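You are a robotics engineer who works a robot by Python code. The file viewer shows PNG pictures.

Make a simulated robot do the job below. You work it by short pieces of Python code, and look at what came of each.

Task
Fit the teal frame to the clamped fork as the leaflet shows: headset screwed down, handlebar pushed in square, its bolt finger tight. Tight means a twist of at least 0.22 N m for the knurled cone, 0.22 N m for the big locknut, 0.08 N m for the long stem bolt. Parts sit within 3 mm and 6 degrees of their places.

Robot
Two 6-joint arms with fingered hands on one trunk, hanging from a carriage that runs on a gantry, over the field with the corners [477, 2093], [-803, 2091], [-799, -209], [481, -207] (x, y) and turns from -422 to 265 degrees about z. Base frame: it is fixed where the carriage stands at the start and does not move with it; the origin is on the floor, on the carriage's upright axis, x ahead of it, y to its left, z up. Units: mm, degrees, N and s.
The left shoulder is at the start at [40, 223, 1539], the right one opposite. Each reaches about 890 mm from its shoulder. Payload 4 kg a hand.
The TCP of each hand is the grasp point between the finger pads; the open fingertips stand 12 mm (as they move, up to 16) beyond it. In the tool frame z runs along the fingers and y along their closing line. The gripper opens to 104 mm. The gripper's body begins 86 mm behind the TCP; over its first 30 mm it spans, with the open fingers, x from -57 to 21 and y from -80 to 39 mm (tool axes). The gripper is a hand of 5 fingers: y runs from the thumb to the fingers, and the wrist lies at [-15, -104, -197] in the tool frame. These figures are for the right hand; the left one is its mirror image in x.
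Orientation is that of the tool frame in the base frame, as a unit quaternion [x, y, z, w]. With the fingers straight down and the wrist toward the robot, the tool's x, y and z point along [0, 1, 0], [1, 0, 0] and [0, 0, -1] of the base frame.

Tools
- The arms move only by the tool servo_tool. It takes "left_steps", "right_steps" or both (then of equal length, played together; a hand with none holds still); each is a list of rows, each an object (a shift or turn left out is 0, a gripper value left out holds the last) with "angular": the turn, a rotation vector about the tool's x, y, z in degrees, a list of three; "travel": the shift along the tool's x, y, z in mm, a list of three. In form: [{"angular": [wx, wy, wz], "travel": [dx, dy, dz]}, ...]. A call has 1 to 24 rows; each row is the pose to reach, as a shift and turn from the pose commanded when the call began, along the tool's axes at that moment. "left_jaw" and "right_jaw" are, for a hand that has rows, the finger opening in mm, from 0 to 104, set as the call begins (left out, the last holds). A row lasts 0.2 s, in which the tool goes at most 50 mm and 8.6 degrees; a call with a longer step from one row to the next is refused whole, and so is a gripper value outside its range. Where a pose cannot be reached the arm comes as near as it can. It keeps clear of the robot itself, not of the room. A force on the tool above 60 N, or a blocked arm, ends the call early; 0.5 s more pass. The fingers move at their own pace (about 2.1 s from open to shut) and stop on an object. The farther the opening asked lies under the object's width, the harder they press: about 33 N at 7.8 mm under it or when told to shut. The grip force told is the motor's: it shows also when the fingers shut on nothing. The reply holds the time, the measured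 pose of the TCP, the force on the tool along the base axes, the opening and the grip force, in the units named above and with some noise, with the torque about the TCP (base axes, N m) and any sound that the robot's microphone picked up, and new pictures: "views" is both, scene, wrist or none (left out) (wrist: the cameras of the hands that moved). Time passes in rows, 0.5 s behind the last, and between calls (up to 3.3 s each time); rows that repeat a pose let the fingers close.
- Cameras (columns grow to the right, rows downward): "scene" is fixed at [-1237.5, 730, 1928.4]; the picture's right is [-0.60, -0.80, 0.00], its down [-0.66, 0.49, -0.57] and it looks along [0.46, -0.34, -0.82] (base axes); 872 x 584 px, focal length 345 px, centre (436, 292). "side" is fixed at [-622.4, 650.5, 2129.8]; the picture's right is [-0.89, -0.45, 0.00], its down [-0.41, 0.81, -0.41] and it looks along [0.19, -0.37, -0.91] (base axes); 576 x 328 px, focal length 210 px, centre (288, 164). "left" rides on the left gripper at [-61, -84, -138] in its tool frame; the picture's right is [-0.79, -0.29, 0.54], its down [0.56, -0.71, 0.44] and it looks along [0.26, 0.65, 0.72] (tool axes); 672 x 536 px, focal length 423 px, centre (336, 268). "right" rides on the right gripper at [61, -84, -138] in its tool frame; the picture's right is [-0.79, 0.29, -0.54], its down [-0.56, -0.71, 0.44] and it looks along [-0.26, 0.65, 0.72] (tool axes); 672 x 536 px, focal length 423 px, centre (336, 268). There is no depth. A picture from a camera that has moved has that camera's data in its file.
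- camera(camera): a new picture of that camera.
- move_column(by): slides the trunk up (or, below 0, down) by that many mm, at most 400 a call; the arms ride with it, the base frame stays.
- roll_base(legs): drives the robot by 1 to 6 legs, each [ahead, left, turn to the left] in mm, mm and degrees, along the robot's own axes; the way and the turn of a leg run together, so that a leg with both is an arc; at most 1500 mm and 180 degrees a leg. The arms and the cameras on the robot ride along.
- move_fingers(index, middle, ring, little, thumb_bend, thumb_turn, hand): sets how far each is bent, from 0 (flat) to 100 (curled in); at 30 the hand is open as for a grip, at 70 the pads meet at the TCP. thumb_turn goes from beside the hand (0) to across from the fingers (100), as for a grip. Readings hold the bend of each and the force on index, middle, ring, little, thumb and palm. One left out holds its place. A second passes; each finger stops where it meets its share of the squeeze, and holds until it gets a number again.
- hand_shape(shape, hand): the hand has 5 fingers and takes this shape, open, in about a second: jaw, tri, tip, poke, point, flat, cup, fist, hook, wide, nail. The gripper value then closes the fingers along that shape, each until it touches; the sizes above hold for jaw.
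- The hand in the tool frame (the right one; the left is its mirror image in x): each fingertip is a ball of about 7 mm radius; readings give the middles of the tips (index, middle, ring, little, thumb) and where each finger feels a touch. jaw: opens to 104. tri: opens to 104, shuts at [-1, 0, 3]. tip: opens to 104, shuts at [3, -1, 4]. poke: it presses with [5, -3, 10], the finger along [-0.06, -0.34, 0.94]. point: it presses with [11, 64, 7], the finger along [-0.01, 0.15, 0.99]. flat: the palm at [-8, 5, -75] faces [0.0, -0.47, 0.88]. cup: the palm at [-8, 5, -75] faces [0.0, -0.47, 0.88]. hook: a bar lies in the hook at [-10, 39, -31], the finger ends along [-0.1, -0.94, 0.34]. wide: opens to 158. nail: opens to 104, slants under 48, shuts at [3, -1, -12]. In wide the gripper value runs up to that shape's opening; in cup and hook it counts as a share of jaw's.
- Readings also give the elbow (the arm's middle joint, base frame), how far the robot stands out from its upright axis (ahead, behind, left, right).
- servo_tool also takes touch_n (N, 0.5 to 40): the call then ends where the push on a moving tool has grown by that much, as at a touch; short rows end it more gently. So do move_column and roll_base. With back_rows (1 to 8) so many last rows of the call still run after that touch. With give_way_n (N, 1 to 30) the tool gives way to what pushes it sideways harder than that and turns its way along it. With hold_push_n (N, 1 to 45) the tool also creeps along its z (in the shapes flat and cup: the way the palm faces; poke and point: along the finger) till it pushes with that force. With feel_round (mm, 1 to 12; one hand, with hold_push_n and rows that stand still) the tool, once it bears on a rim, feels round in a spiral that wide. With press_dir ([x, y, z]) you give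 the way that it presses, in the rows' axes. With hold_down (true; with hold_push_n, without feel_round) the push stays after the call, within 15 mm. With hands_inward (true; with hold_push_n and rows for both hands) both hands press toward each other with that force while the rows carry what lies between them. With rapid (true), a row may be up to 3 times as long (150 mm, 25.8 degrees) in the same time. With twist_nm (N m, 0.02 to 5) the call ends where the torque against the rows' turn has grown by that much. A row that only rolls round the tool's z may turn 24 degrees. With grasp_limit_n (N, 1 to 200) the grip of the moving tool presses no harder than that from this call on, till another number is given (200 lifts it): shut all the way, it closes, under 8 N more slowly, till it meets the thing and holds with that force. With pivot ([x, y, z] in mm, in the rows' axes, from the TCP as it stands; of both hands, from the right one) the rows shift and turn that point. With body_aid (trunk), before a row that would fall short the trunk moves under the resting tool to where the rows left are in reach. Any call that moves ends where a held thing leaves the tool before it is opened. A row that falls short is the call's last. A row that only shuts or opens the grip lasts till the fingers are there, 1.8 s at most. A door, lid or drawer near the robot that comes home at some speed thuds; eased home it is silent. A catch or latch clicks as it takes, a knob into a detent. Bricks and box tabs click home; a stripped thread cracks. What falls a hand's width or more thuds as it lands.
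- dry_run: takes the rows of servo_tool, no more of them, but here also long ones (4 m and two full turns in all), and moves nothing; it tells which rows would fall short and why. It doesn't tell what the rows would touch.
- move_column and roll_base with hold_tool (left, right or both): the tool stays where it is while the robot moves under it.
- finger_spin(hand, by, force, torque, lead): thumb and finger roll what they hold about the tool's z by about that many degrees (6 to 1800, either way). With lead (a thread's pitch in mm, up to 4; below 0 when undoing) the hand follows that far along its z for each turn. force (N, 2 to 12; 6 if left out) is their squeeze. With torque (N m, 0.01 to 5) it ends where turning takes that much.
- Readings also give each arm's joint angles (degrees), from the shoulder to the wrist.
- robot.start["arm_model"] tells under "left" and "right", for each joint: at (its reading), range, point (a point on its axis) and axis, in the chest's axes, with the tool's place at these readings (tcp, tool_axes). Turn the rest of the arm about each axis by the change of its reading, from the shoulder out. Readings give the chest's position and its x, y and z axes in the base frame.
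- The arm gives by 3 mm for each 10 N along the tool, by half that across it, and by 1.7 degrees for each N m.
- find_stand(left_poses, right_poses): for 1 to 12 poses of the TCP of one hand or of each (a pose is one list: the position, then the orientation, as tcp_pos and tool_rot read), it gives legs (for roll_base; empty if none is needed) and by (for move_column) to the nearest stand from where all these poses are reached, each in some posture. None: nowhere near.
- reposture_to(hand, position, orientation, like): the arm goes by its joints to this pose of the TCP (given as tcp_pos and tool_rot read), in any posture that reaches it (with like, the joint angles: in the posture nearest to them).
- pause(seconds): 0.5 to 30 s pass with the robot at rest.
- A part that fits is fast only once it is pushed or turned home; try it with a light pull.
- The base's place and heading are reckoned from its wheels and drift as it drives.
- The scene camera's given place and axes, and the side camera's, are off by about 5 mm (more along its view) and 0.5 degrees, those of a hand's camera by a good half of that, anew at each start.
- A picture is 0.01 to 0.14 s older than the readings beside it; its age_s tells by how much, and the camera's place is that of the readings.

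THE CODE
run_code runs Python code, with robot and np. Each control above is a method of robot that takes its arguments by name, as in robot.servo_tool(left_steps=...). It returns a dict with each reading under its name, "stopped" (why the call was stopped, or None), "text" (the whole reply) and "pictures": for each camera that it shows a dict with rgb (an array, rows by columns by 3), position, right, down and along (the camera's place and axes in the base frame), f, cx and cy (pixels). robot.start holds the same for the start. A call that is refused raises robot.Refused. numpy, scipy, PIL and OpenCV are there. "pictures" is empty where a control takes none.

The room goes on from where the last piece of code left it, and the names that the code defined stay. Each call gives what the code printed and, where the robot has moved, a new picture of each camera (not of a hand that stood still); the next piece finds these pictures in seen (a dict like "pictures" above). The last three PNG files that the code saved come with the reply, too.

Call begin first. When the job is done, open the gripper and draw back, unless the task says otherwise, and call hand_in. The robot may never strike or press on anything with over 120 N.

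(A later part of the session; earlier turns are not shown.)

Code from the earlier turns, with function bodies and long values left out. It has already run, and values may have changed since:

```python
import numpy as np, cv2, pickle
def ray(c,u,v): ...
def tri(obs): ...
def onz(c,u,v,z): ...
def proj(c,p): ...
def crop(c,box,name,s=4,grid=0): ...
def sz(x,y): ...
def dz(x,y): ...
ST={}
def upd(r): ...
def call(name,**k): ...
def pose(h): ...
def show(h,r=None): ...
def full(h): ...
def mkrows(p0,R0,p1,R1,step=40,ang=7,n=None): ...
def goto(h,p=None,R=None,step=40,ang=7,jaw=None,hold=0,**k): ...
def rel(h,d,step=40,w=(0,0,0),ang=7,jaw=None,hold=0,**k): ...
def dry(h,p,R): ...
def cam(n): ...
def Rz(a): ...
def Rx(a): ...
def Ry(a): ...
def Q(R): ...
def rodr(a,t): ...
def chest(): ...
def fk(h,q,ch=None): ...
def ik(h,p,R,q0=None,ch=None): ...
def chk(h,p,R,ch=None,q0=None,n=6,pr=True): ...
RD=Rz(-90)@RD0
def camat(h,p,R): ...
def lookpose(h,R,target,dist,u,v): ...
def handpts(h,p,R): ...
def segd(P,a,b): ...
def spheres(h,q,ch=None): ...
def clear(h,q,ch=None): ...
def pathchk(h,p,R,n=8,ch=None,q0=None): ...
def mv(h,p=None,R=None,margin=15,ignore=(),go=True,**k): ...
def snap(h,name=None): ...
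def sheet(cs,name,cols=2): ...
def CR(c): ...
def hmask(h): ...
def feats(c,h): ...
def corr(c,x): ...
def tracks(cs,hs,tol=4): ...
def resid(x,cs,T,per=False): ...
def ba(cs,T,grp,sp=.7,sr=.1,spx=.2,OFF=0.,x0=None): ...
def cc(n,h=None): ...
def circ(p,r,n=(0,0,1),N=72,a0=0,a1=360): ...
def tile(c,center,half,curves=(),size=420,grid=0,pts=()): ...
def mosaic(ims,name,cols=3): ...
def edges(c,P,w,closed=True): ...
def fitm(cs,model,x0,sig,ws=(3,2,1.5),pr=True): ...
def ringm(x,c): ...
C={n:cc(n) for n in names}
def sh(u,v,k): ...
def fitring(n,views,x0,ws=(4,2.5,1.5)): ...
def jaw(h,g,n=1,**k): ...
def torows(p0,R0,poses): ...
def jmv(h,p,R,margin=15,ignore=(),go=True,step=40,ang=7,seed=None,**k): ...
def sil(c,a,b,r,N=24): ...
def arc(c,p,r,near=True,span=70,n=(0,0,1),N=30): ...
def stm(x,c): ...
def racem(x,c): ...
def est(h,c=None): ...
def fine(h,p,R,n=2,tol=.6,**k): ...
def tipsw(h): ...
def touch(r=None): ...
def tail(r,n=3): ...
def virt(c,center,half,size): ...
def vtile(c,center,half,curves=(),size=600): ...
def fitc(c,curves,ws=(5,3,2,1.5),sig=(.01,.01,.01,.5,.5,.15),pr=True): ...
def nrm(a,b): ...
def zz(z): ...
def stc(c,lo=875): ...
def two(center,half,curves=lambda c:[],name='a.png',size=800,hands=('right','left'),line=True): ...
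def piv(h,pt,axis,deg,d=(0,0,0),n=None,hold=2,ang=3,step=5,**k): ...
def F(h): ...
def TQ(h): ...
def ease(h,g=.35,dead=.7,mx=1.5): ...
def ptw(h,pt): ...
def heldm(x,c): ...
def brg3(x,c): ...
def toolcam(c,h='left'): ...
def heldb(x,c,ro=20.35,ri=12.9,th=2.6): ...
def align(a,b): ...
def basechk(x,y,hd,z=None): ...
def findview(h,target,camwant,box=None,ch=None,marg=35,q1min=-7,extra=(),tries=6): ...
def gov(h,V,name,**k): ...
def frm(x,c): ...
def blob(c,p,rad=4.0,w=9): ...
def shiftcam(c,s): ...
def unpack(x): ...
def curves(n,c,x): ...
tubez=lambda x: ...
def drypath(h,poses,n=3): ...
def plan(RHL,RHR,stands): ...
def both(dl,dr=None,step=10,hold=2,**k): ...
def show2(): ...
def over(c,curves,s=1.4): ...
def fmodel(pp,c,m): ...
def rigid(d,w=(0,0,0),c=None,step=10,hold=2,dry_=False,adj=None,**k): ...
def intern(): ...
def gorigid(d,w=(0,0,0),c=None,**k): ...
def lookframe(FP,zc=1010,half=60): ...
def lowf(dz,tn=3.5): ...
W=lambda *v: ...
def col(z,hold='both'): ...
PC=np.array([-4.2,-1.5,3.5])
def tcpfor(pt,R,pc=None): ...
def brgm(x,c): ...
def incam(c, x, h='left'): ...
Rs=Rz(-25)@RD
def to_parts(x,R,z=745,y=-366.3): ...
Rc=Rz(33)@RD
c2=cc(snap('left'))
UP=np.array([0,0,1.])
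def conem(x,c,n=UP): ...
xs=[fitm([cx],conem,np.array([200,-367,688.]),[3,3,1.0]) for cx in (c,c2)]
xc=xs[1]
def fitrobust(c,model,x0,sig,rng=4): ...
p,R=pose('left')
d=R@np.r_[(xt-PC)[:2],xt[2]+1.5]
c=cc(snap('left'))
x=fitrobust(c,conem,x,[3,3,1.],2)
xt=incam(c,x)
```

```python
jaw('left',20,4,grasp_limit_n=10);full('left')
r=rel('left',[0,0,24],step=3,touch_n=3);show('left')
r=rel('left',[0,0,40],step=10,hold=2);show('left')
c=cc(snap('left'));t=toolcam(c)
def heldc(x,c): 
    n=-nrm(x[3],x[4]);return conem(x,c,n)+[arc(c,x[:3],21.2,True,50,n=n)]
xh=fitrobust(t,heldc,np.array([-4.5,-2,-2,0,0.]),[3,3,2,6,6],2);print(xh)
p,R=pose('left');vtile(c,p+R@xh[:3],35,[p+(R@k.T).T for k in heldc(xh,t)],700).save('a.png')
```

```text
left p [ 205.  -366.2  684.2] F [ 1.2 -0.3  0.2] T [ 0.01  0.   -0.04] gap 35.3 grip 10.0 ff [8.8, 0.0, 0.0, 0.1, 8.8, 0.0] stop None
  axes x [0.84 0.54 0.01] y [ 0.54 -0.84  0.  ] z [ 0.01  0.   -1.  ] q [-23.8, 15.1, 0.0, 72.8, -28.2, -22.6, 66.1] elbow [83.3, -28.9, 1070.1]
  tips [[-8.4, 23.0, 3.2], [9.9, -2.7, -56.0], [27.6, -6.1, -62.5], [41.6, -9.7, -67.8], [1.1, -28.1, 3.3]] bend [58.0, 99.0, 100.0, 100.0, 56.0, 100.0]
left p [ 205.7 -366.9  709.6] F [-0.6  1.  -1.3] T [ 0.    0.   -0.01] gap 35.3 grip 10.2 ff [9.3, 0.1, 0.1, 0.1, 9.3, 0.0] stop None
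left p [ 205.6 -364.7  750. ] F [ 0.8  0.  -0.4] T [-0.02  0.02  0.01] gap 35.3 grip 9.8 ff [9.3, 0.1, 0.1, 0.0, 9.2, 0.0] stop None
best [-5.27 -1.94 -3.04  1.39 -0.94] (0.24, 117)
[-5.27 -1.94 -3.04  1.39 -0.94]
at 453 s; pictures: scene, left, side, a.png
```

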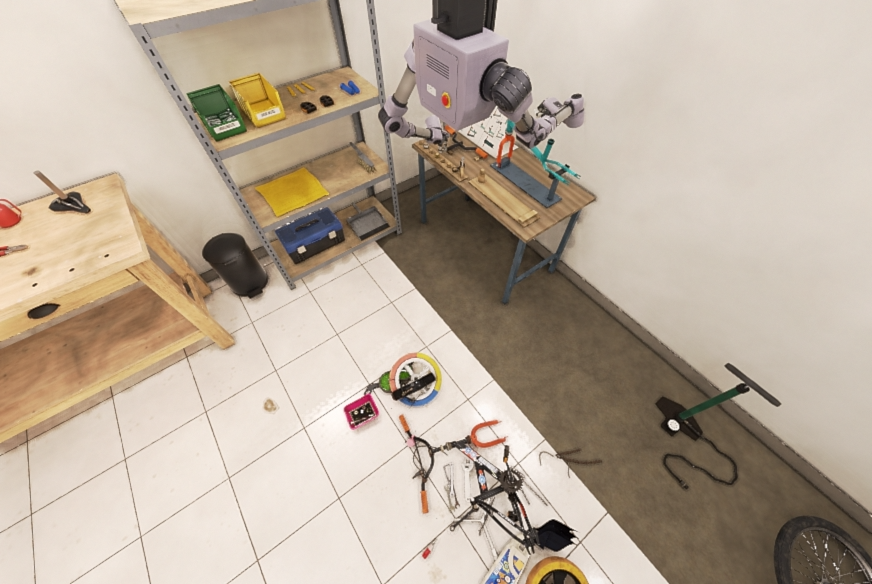

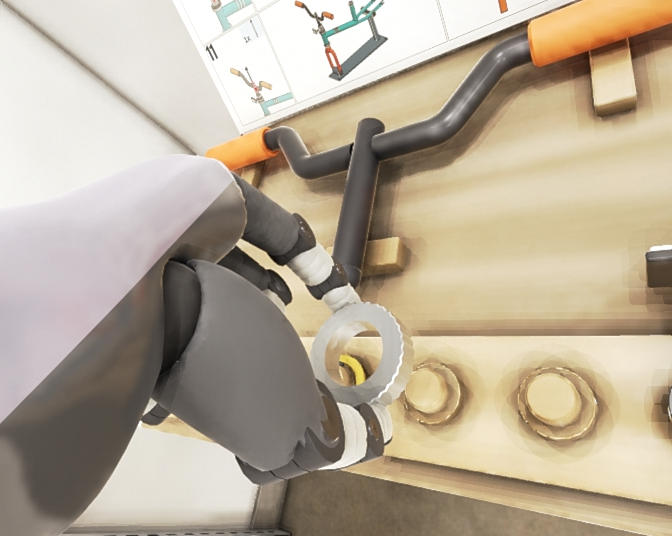

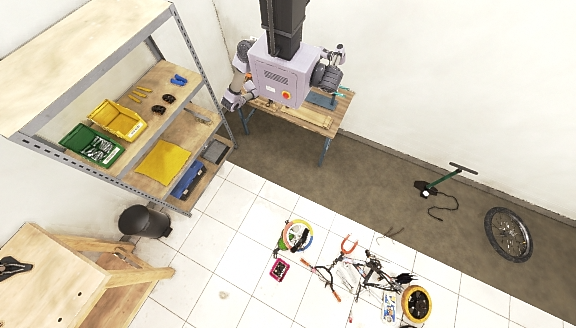

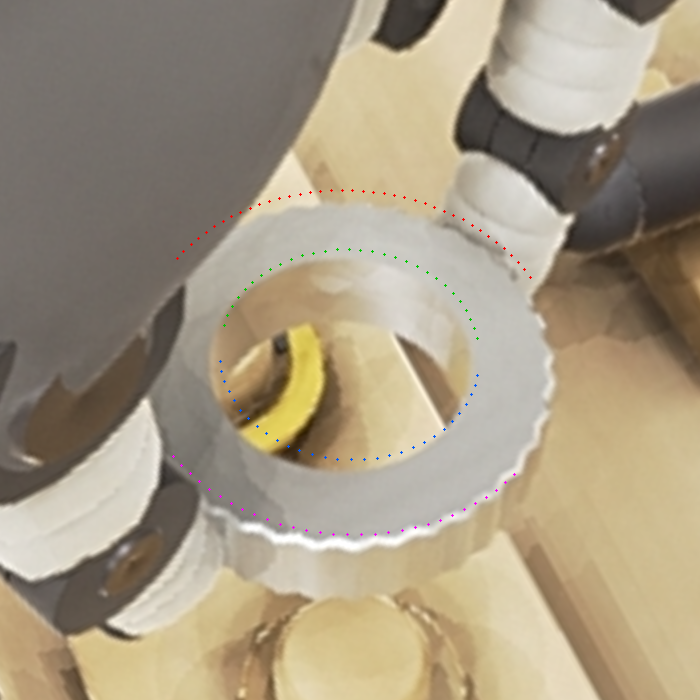

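```python
def to_steer(R,hc,z=1025):
    jmv('left',np.array([190,-490,880.]),Rz(20)@RD)
    jmv('left',np.array([120,-580,1055.]),Rz(0)@RD)
    mv('left',tcpfor(zz(z+18),R,hc),R)
    fine('left',tcpfor(zz(z),R,hc),R);show2()
STEER=np.array([-38.6,-633.5,999.4])
print(zz(1000))
HC=xh[:3].copy()
to_steer(Rs,HC,1020)
cs=two(zz(1003),40)
```

```text
[ -38.6 -633.5 1000. ]
mv left [ -35. -637. 1035.] q [ 20.  -6.   0. 110.   8. -96. -21.] ikerr 0.0 {'fork': (27, 0), 'head': (44, 0)} 
fine err [-0.7   0.89  0.23] [ 0.11 -0.17  0.01]
L [ -34.  -636.  1017.3] [ 0.3  0.1 -0.9] [ 0.01 -0.01 -0.02] [9.2 0.  9.1] | R [-159.9 -683.5 1007.2] [ 0.1 -0.2  0.5] [-0.02  0.   -0.03] [0.  0.1 0.1]
right dir [-0.09 -1.    0.  ] dist 276.0
right dir [-0.98 -0.18  0.  ] dist 182.0
at 459 s; pictures: scene, left, side, a.png
```

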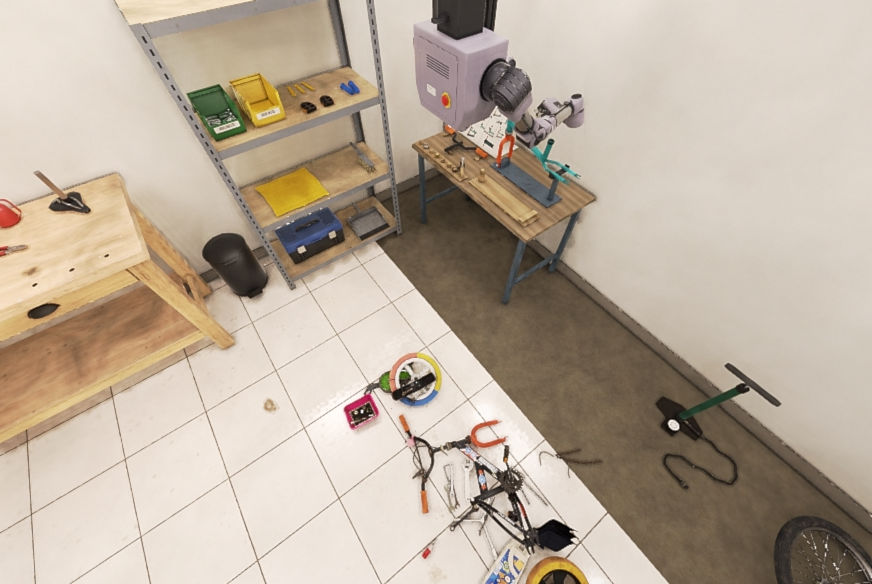

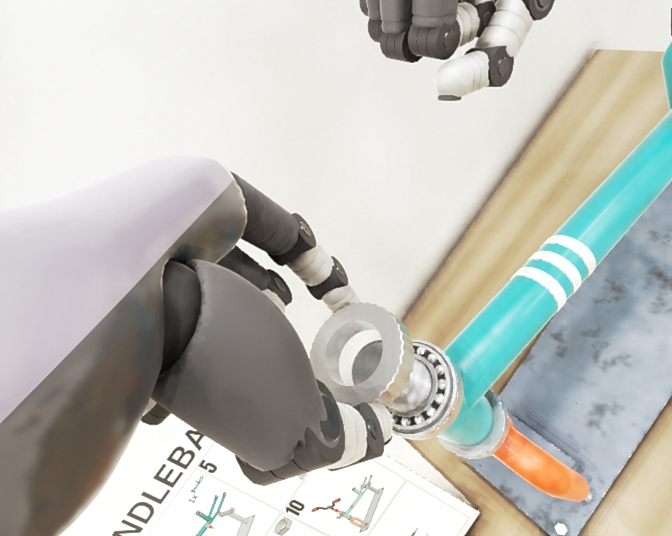

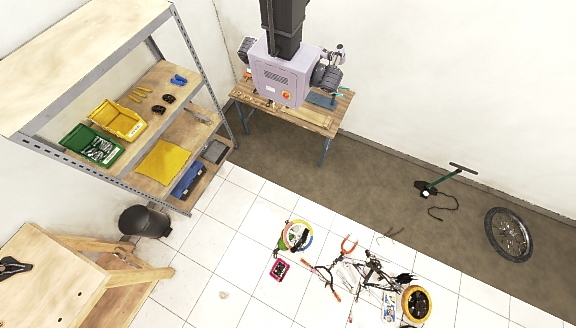

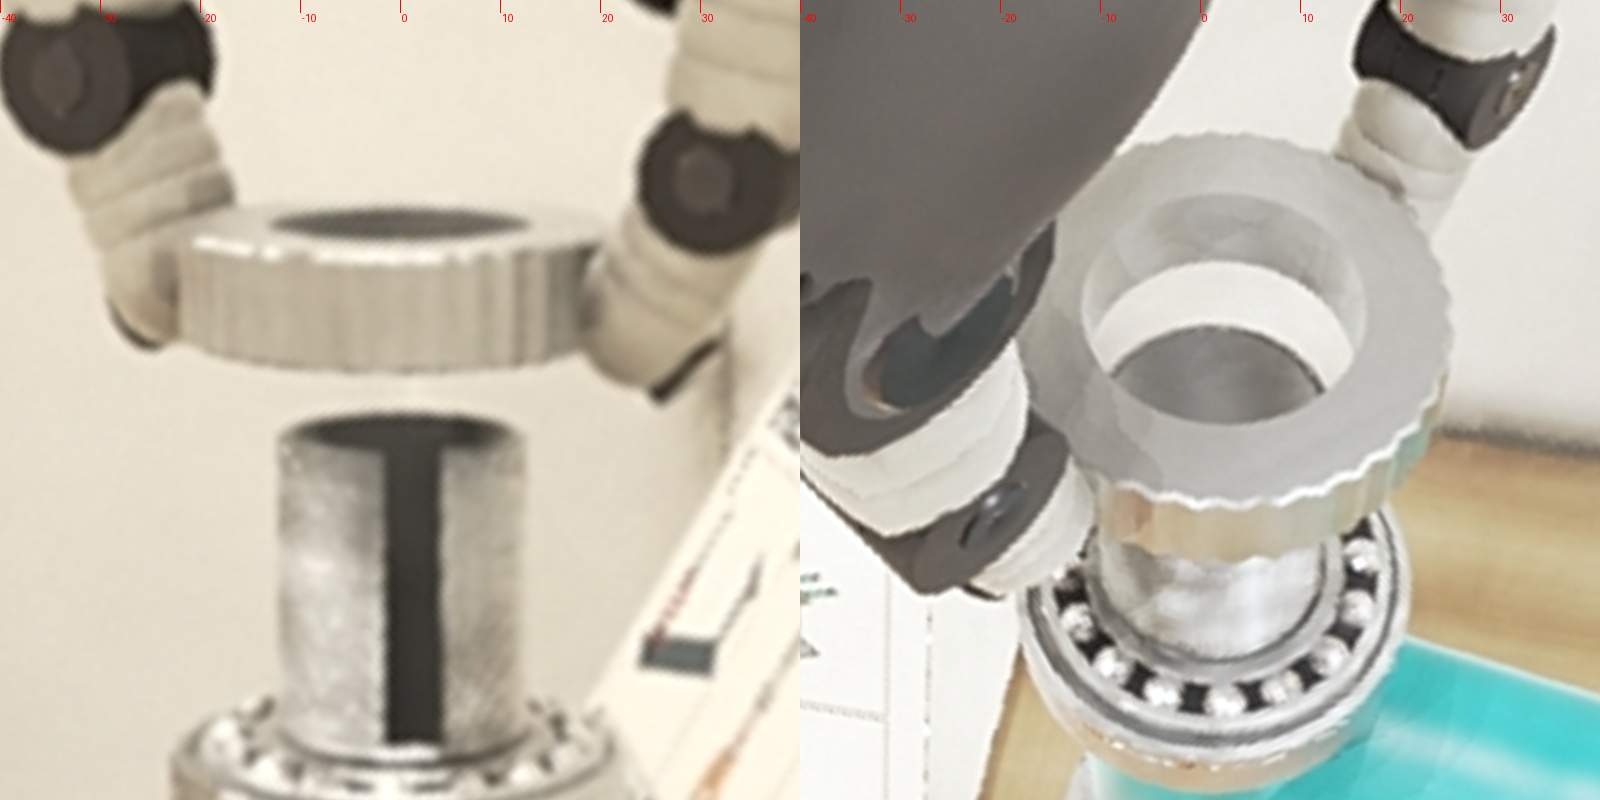

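```python
rel('left',[0.7,0,-5],step=2.5,hold=1)
r=rel('left',[0,0,-20],step=1,touch_n=2.5);full('left');tail(r)
cs=two(zz(1000),40)
```

```text
STOP stopped in row 16 (left hand): the force on the tool changed by as much as was asked; the commanded pose now lies on the row's line, as far along as the tool got
left p [ -34.1 -635.7 1001.3] F [ 1.2 -1.9 -0.6] T [ 0.   -0.01  0.02] gap 34.8 grip 10.2 ff [9.2, 0.0, 0.1, 0.0, 8.9, 0.0] stop stopped in row 16 (left hand): the force on the tool changed by as much as was asked; the commanded pose now lies on the row's line, as far along as the tool got
  axes x [ 0.91 -0.42  0.  ] y [-0.42 -0.91 -0.  ] z [ 0.  0. -1.] q [17.0, -6.4, 0.0, 106.5, 8.4, -89.7, -22.5] elbow [-44.4, -269.8, 1066.4]
  tips [[-8.4, 23.0, 3.2], [9.5, -1.5, -59.2], [27.0, -4.0, -65.5], [43.1, -6.8, -71.3], [1.2, -28.5, 2.3]] bend [57.0, 100.0, 100.0, 100.0, 57.0, 100.0]
right dir [-0.09 -1.    0.  ] dist 276.0
right dir [-0.99 -0.15  0.  ] dist 171.0
at 464 s; pictures: scene, left, side, a.png
```

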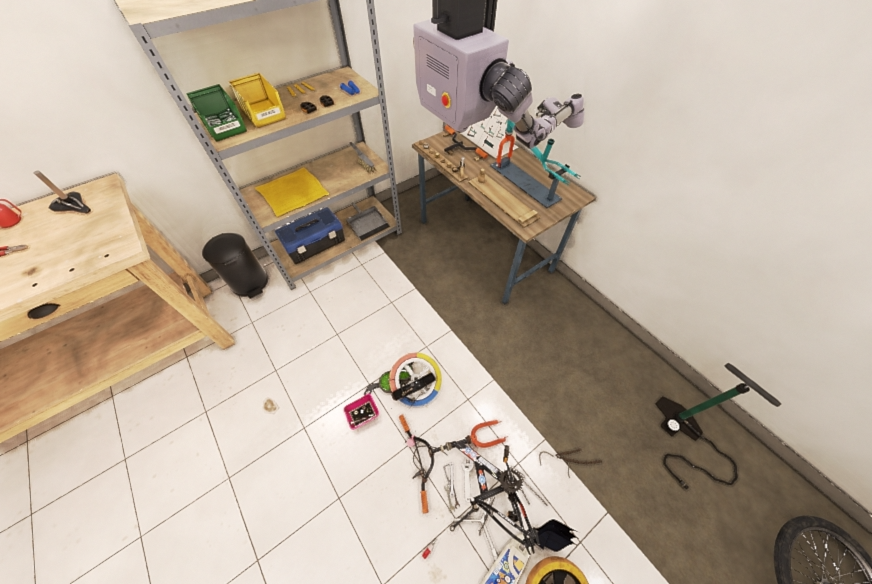

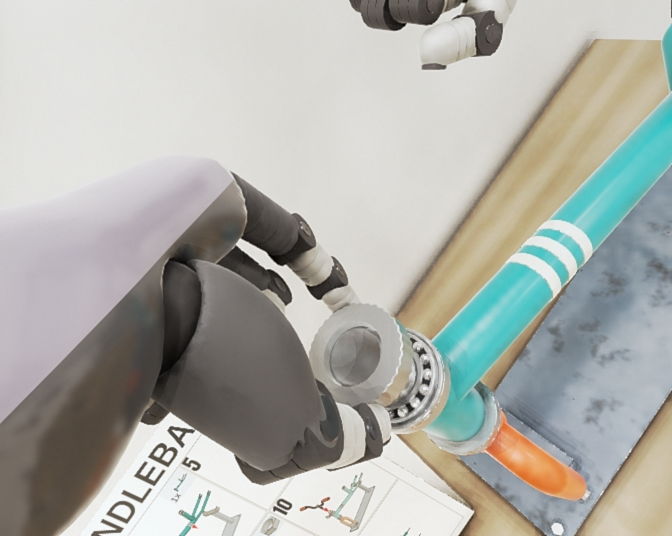

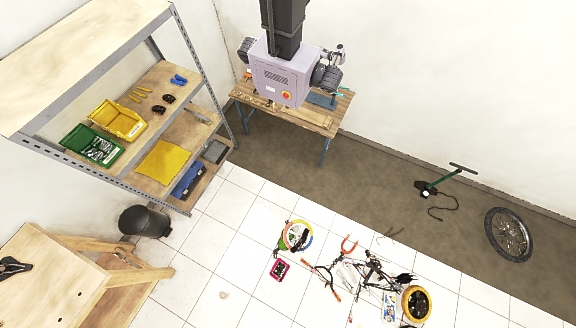

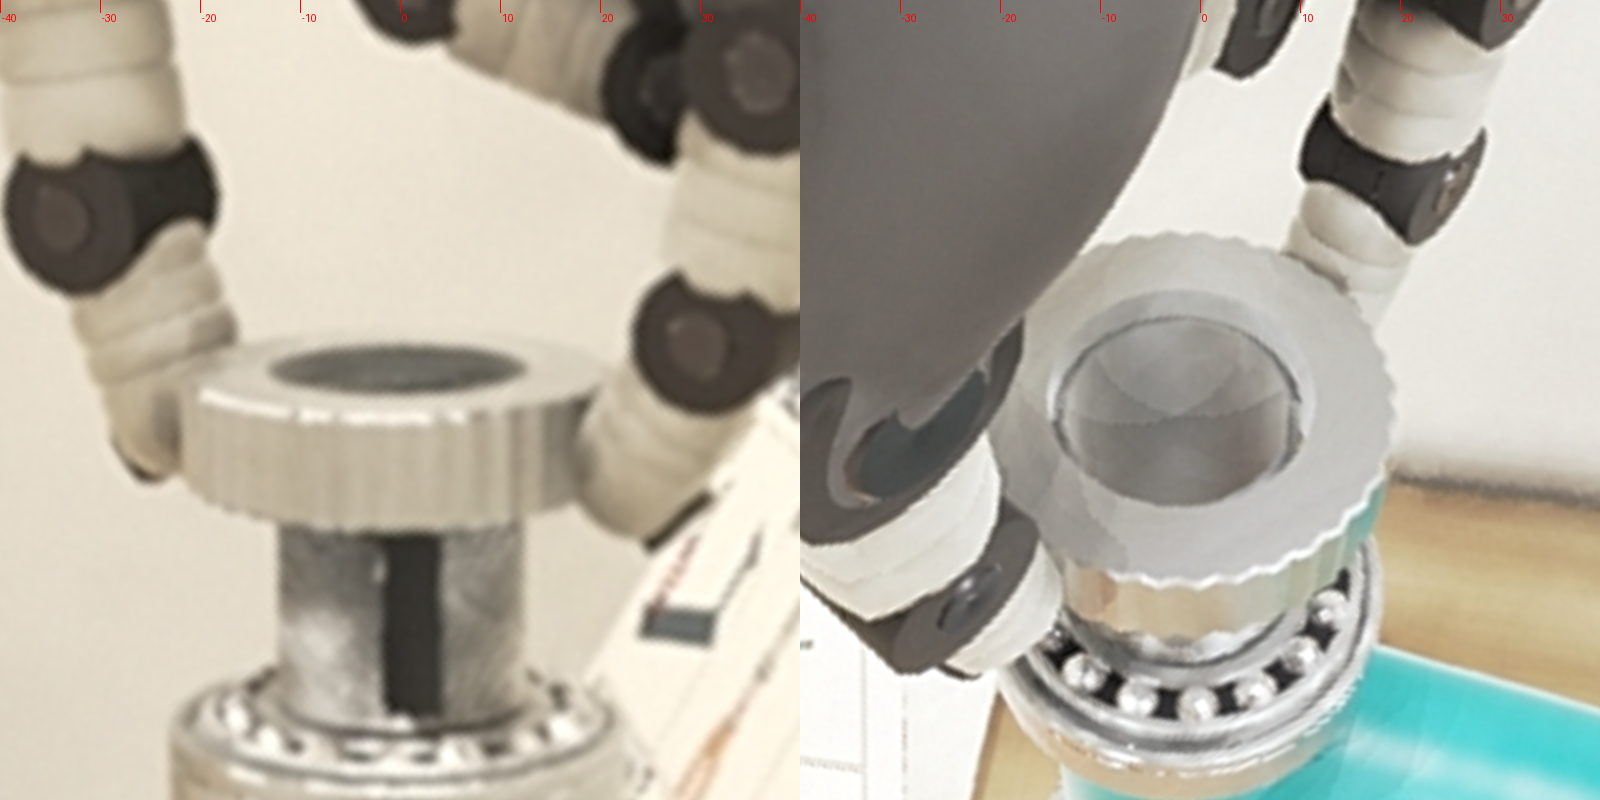

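```python
def fm(h='left',s=.6):
    call('pause',seconds=s);return np.array(ST[h+'_mean force'])
print(fm(),F('left'))
r=rel('left',[0.3,-0.4,0],hold=2);print(fm(),pose('left')[0])
for i in range(4):
    r=rel('left',[0,0,-.8],hold=2);f=fm();print(f,pose('left')[0])
    if f[2]>2.5:break
cs=two(zz(1000),40)
```

```text
[ 0.51 -0.86 -0.7 ] [-0.1 -0.5  0.1]
[ 0.94 -0.95 -0.26] [ -34.  -635.8 1001.4]
[ 1.12 -0.88 -0.78] [ -33.7 -635.9 1001.4]
[ 1.65 -1.23  0.18] [ -34.6 -635.8  999.9]
[ 1.95 -1.65  0.78] [ -34.5 -635.7  997.4]
[ 0.99 -0.66 -0.29] [ -34.8 -635.7  997.7]
right dir [-0.09 -1.    0.  ] dist 276.0
right dir [-0.99 -0.15  0.  ] dist 167.0
at 471 s; pictures: scene, side, a.png
```

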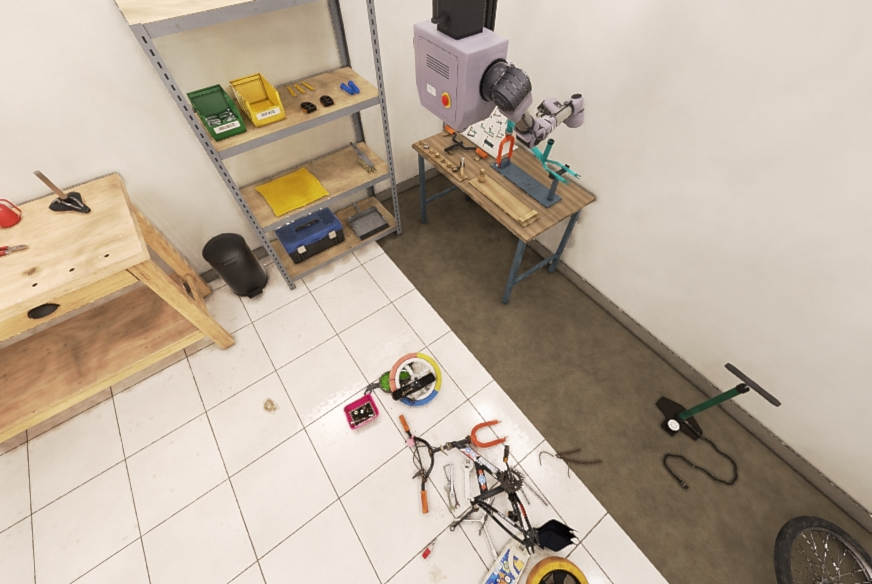

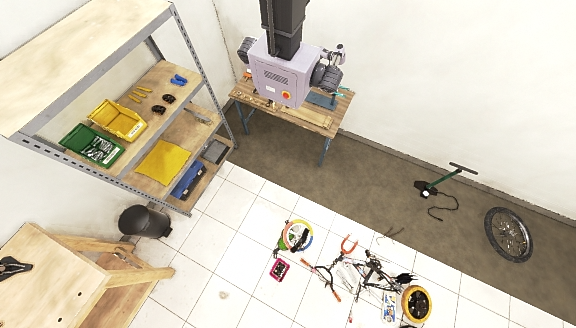

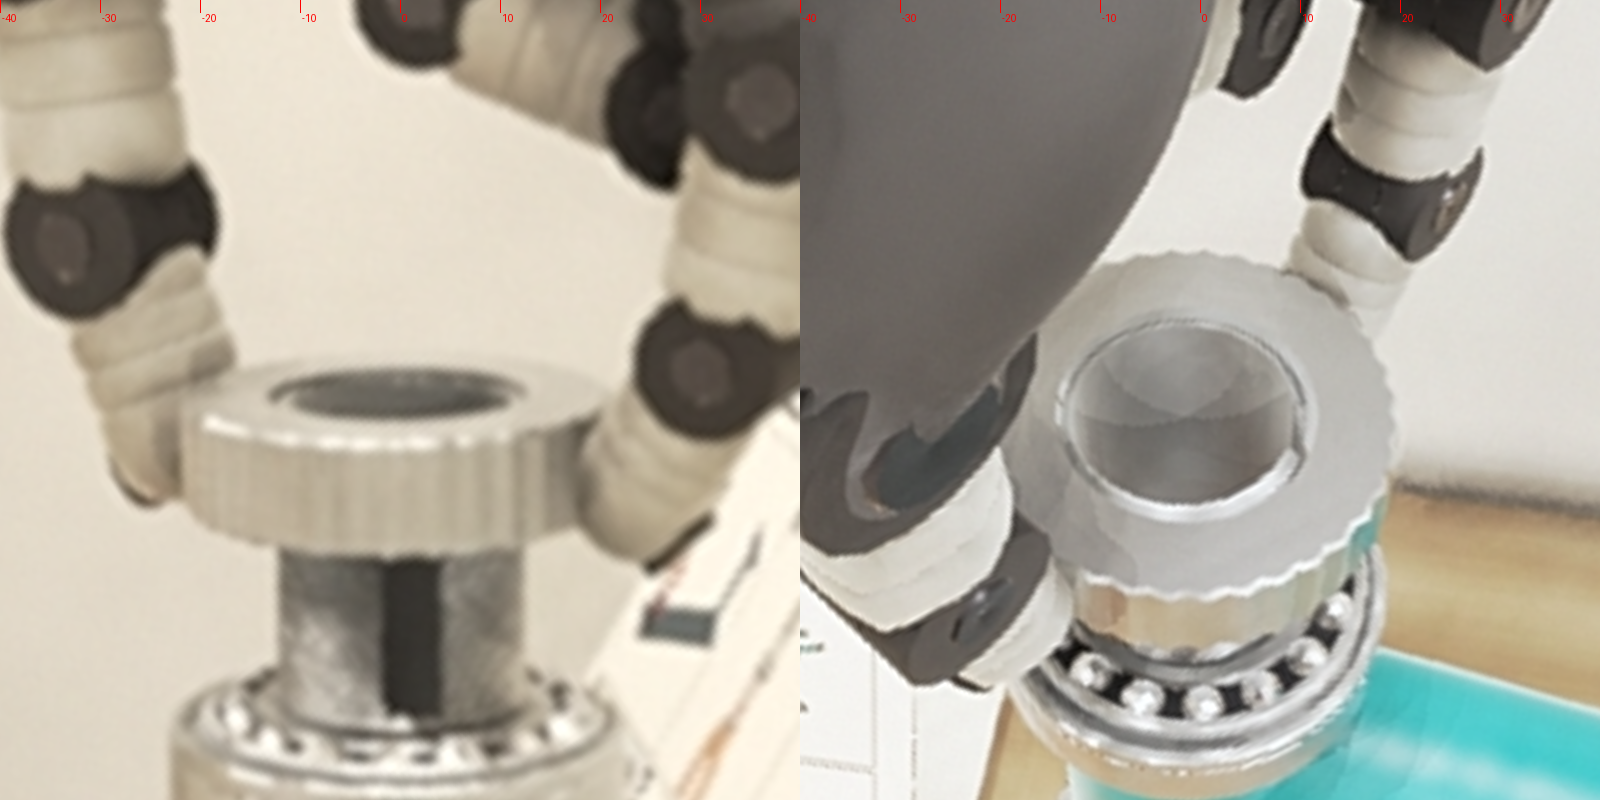

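```python
def sink(h='left',dz=1.5,n=14,fmax=2.5,g=.3):
    f=fm(h)
    for i in range(n):
        d=np.clip(f[:2]*g,-.7,.7)*(np.abs(f[:2])>.5)
        r=rel(h,[d[0],d[1],-dz],hold=4);f=np.array(ST[h+'_mean force']);print(f,pose(h)[0],TQ(h),ST.get('heard') if 'heard' in r else '')
        if f[2]>fmax:break
    return f
sink()
cs=two(zz(985),40)
```

```text
[ 2.09 -0.54  0.11] [ -35.  -638.2  997.2] [-0.02  0.02 -0.03] 
[ 1.14 -0.3  -0.5 ] [ -34.6 -637.2  995.9] [-0.02 -0.02  0.  ] 
[ 0.3   0.05 -0.63] [ -36.2 -637.2  993.4] [0.04 0.   0.02] 
[ 0.36  0.18 -0.45] [ -35.5 -636.4  991.4] [-0.01  0.02  0.07] 
[ 0.03 -0.13 -0.39] [ -35.2 -636.5  989.8] [ 0.02 -0.01 -0.03] 
[-0.06 -0.04 -0.77] [ -35.3 -637.7  987.4] [ 0.01 -0.03 -0.02] 
[ 0.14  0.11 -0.48] [ -34.7 -637.2  986.4] [ 0.02 -0.01  0.01] 
[-0.41 -0.95 -0.68] [ -33.4 -635.9  984.9] [ 0.    0.02 -0.02] 
[ 0.05 -0.18 -0.99] [ -35.2 -636.5  984.6] [ 0.01  0.02 -0.02] 
[ 0.26 -0.85 -0.47] [ -34.3 -636.4  983.1] [ 0.03  0.01 -0.01] 
[ 1.17 -1.22 -0.6 ] [ -34.2 -636.8  980.3] [0.   0.02 0.01] 
[ 0.32 -0.41  2.6 ] [ -34.5 -637.8  980.5] [0.02 0.06 0.02] 
right dir [-0.09 -1.    0.  ] dist 279.0
right dir [-0.99 -0.16  0.  ] dist 167.0
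at 485 s; pictures: scene, left, side, a.png
```

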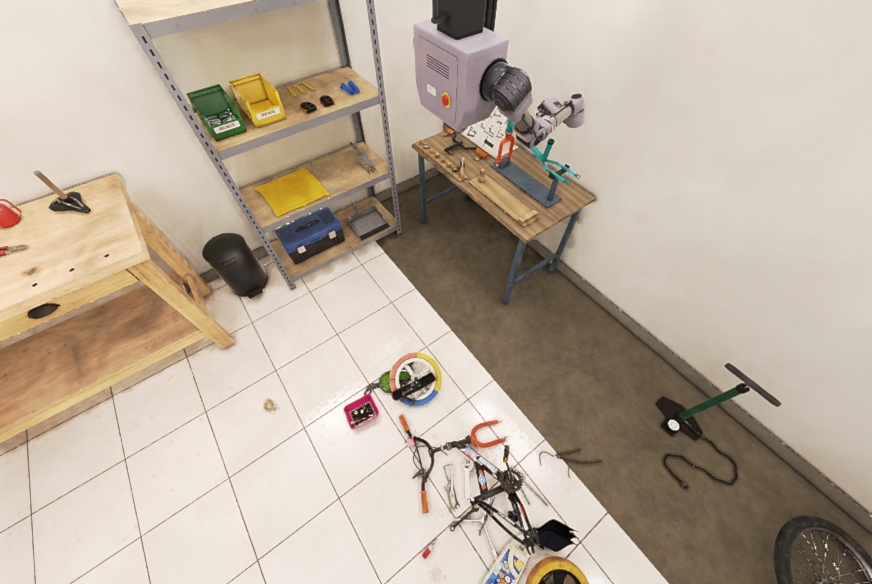

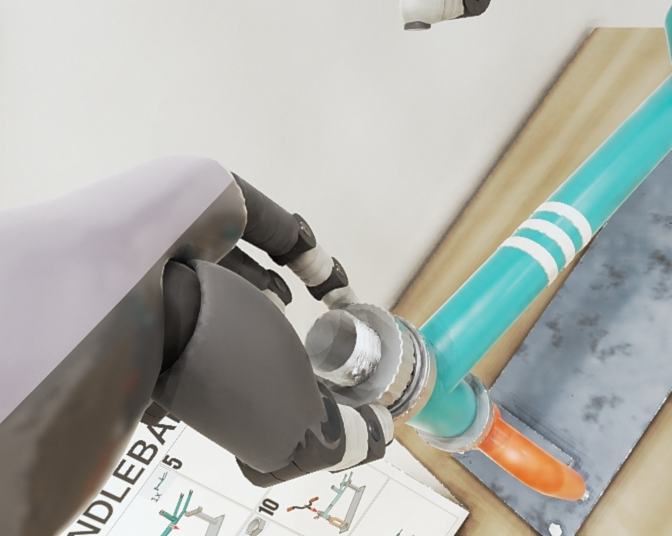

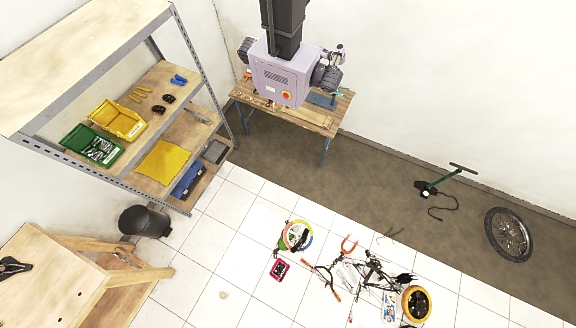

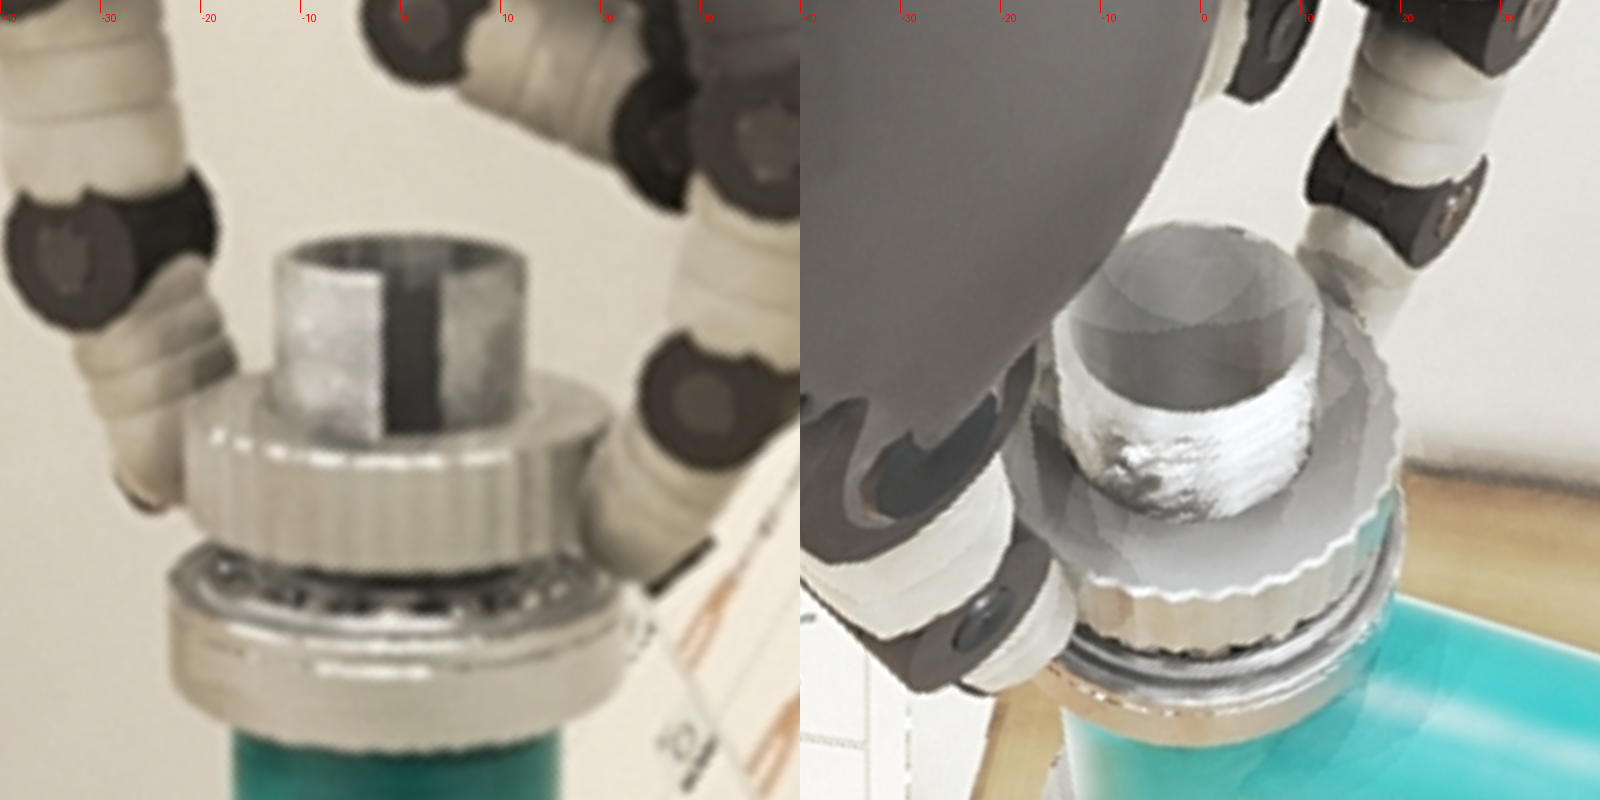

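```python
def wturn(deg,pt,h='left',st=5,dz=0,hold=0,**k):
    n=int(np.ceil(abs(deg)/st));rows=[{'angular':[0,0,deg*(i+1)/n],'travel':[0,0,dz*(i+1)/n]} for i in range(n)];rows+=[rows[-1]]*hold
    k[h+'_steps']=rows;r=call('servo_tool',pivot=[float(v) for v in pt],**k)
    p,R=pose(h);print('yaw',round(np.degrees(np.arctan2(R[1,0],R[0,0])),1),'c',(p+R@np.array(pt)).round(1),'F',F(h),'T',TQ(h),ST[h+'_finger forces'],r['stopped'],r.get('heard'));return r
print(robot.dry_run(left_steps=[{'angular':[0,0,a]} for a in (20,40,60,80,100)])['text'])
r=wturn(45,HC,hold_push_n=2.5,twist_nm=.15)
print(r['text'])
cs=two(zz(985),40)
```

```text
left hand would fall short: row 4, 5 (row 4: joint 5 at its end (1 is at the shoulder); short by 1.0 mm and 3.0 degrees; the last pose is in reach with the trunk moved by 50.0 mm; with body_aid the robot looks for a place from which the rows are in reach)
left fingertips at the last pose, as now bent (base frame): [[-49.0, -618.0, 975.0], [-39.0, -647.0, 1038.0], [-47.0, -662.0, 1044.0], [-53.0, -677.0, 1050.0], [-11.0, -654.0, 976.0]]
yaw -70.0 c [ -37.9 -632.5  984. ] F [-1.1  1.6  1. ] T [-0.02  0.06  0.02] [9.4, 0.0, 0.0, 0.0, 8.9, 0.0] None None
clock: 487.0
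left_tcp_pos: [-37.9, -638.1, 981.0]
left_tool_rot: [0.819, -0.574, 0.002, -0.002]
left_ft_force: [-1.1, 1.6, 1.0]
left_wrist_torque: [-0.02, 0.06, 0.02]
left_finger_gap: 36.1
left_gripper_force: 9.9
left_shape: tip
left_bend: [58.0, 100.0, 100.0, 100.0, 55.0, 100.0]
left_finger forces: [9.4, 0.0, 0.0, 0.0, 8.9, 0.0]
left_fingertips: [[-8.4, 23.0, 3.2], [9.5, -1.5, -59.2], [27.0, -4.0, -65.5], [43.1, -6.8, -71.3], [0.1, -28.4, 3.7]]
left_touch: [[-5.7, 18.8, 4.1], -, -, -, [-0.8, -23.0, 3.1]]
left_joint angles: [25.7, 3.2, 0.0, 92.9, 38.4, -101.7, -57.3]
left_elbow: [12.2, -313.7, 1087.8]
right_tcp_pos: [-160.3, -683.0, 1006.6]
right_tool_rot: [0.688, 0.631, 0.244, 0.264]
right_ft_force: [0.1, -0.4, -0.6]
right_wrist_torque: [0.0, -0.02, -0.02]
right_finger_gap: 0.2
right_gripper_force: 0.1
right_shape: fist
right_bend: [100.0, 100.0, 100.0, 100.0, 85.0, 85.0]
right_finger forces: [0.0, 0.0, 0.0, 0.0, 0.0, 0.0]
right_fingertips: [[7.4, -4.9, -57.8], [-10.2, -8.3, -57.9], [-26.3, -11.0, -62.9], [-42.1, -11.3, -67.3], [19.8, 18.4, -18.6]]
right_joint angles: [36.3, -10.5, 0.0, 61.3, 69.2, -81.8, -80.0]
right_elbow: [-389.5, -361.9, 1128.4]
left joints allow a turn about the tool's z of: [30.0, -50.0]
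trunk travel left (down, up): [-558.0, 242.0]
robot x, y, heading: [-228.7, -96.8, -89.9]
stands out: [644.0, 94.0, 346.0, 288.0]
chest position: [-229.6, -97.5, 1383.3]
chest axes: [[-0.0008, -1.0, -0.0001], [1.0, -0.0008, 0.0], [0.0, -0.0001, 1.0]]
right dir [-0.09 -1.    0.  ] dist 279.0
right dir [-0.81  0.59  0.  ] dist 167.0
at 487 s; pictures: scene, left, side, a.png
```

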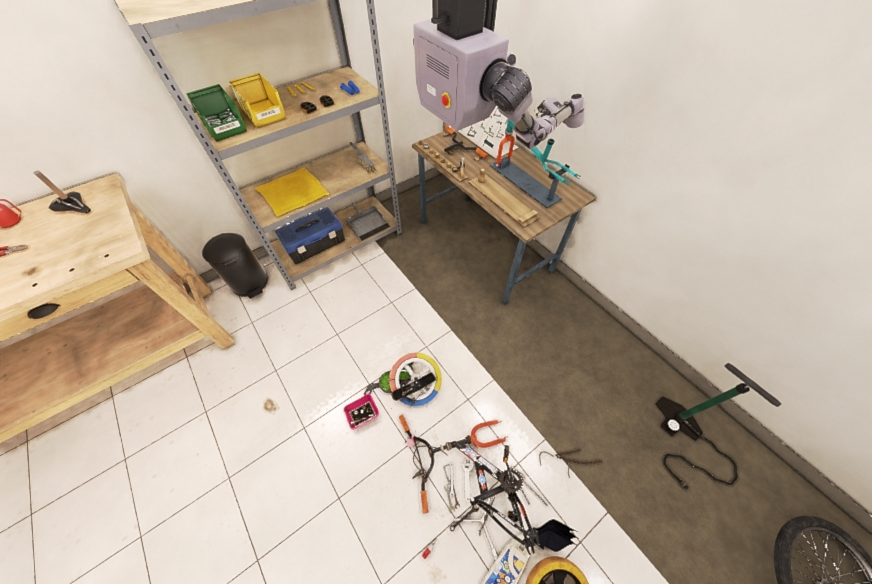

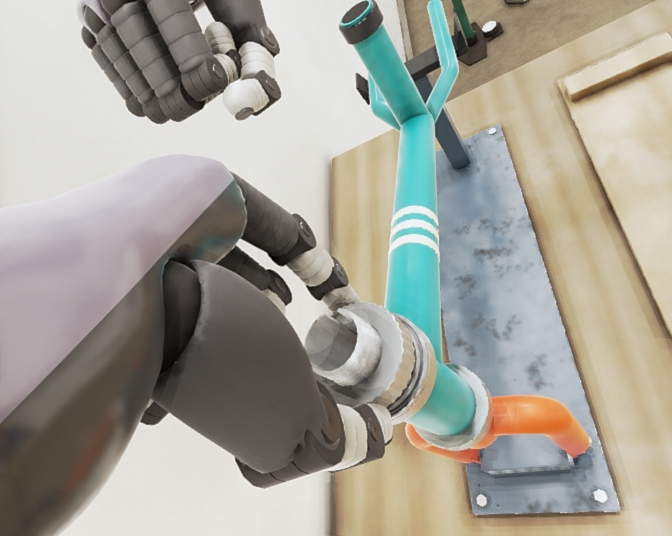

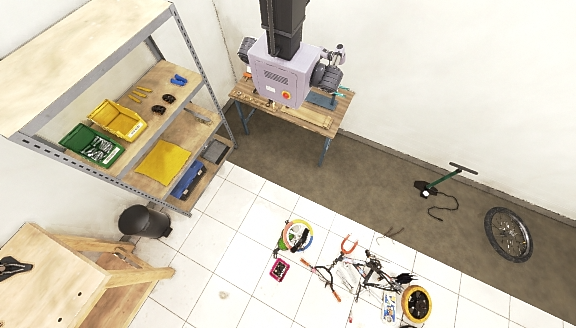

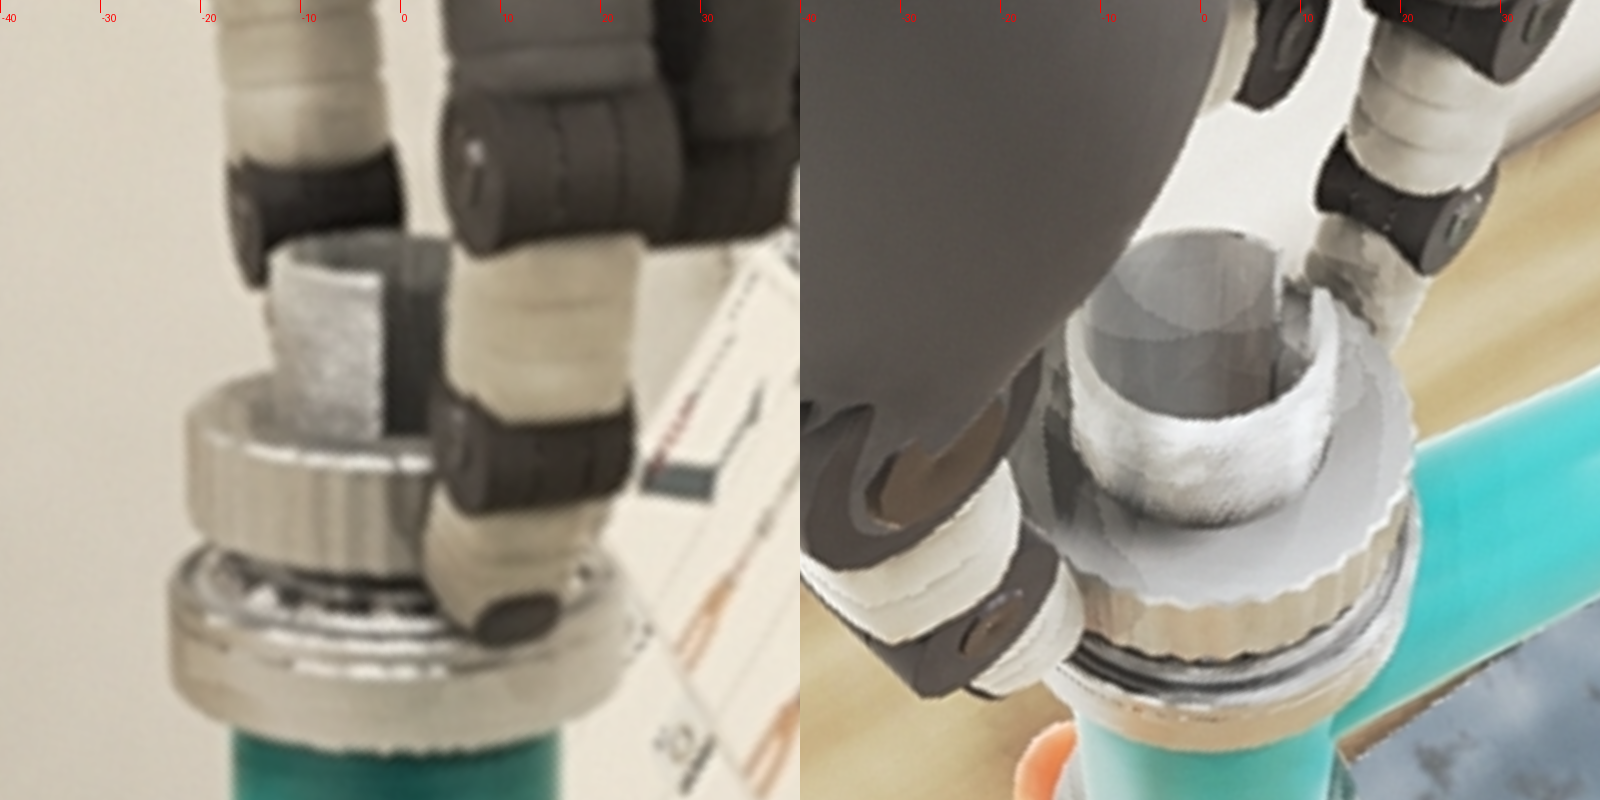

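```python
jaw('left',48,2)
r=wturn(-45,HC,st=9,dz=-2,hold=2)
r=call('finger_spin',hand='left',by=360,force=6,torque=.12,lead=1.0);print(r['text'][:1500])
cs=two(zz(985),40)
```

```text
yaw -25.2 c [ -38.9 -633.3  986. ] F [ 0.3 -0.5  0.6] T [-0.03  0.02 -0.01] [0.0, 0.0, 0.0, 0.0, 0.0, 0.0] None None
clock: 552.2
left_tcp_pos: [-38.4, -631.1, 981.2]
left_tool_rot: [0.79, -0.613, -0.001, 0.001]
left_ft_force: [-0.9, 0.1, -0.6]
left_mean force: [0.05, 0.03, 0.19]
left_wrist_torque: [-0.01, 0.04, -0.01]
left_finger_gap: 46.6
left_gripper_force: 0.0
left_shape: tip
left_bend: [52.0, 93.0, 95.0, 96.0, 52.0, 100.0]
left_finger forces: [0.0, 0.0, 0.1, 0.0, 0.0, 0.0]
left_fingertips: [[-8.6, 29.8, 3.8], [10.3, -4.7, -47.1], [26.0, -7.2, -55.1], [42.4, -10.1, -61.6], [0.2, -32.5, 3.0]]
left_joint angles: [26.1, 3.9, 0.0, 92.3, 41.1, -104.2, -61.3]
left_elbow: [19.3, -317.3, 1092.7]
right_tcp_pos: [-160.3, -683.2, 1006.7]
right_tool_rot: [0.688, 0.631, 0.244, 0.264]
right_ft_force: [0.1, -0.7, 0.8]
right_mean force: [-0.06, 0.09, 0.01]
right_wrist_torque: [0.02, 0.0, 0.0]
right_finger_gap: 0.2
right_gripper_force: 0.1
right_shape: fist
right_bend: [100.0, 100.0, 100.0, 100.0, 85.0, 85.0]
right_finger forces: [0.0, 0.1, 0.0, 0.0, 0.0, 0.1]
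right_fingertips: [[7.4, -4.9, -57.8], [-10.2, -8.3, -57.9], [-26.3, -11.0, -62.9], [-42.1, -11.3, -67.3], [19.8, 18.4, -18.6]]
right_joint angles: [36.3, -10.5, 0.0, 61.3, 69.2, -81.9, -80.0]
right_elbow: [-389.5, -361.9, 1128.4]
trunk travel left (down, up): [-558.0, 242.0]
robot x, y, heading: [-228.8, -96.8, -89.9]
stands out: [644.0, 94.0, 350.0, 288.0]
chest position: [-229.6, -97.6, 1383.3]
chest axes: [[-0.0009, -1.0, 0.0], [1.0, -0.0009, 0.0], [0.0, 0.0, 1.0]]
fingers rolled: 290.0
strokes: 9
right dir [-0.09 -1.    0.  ] dist 279.0
right dir [-0.77  0.64  0.  ] dist 169.0
at 552 s; pictures: scene, left, side, a.png
```

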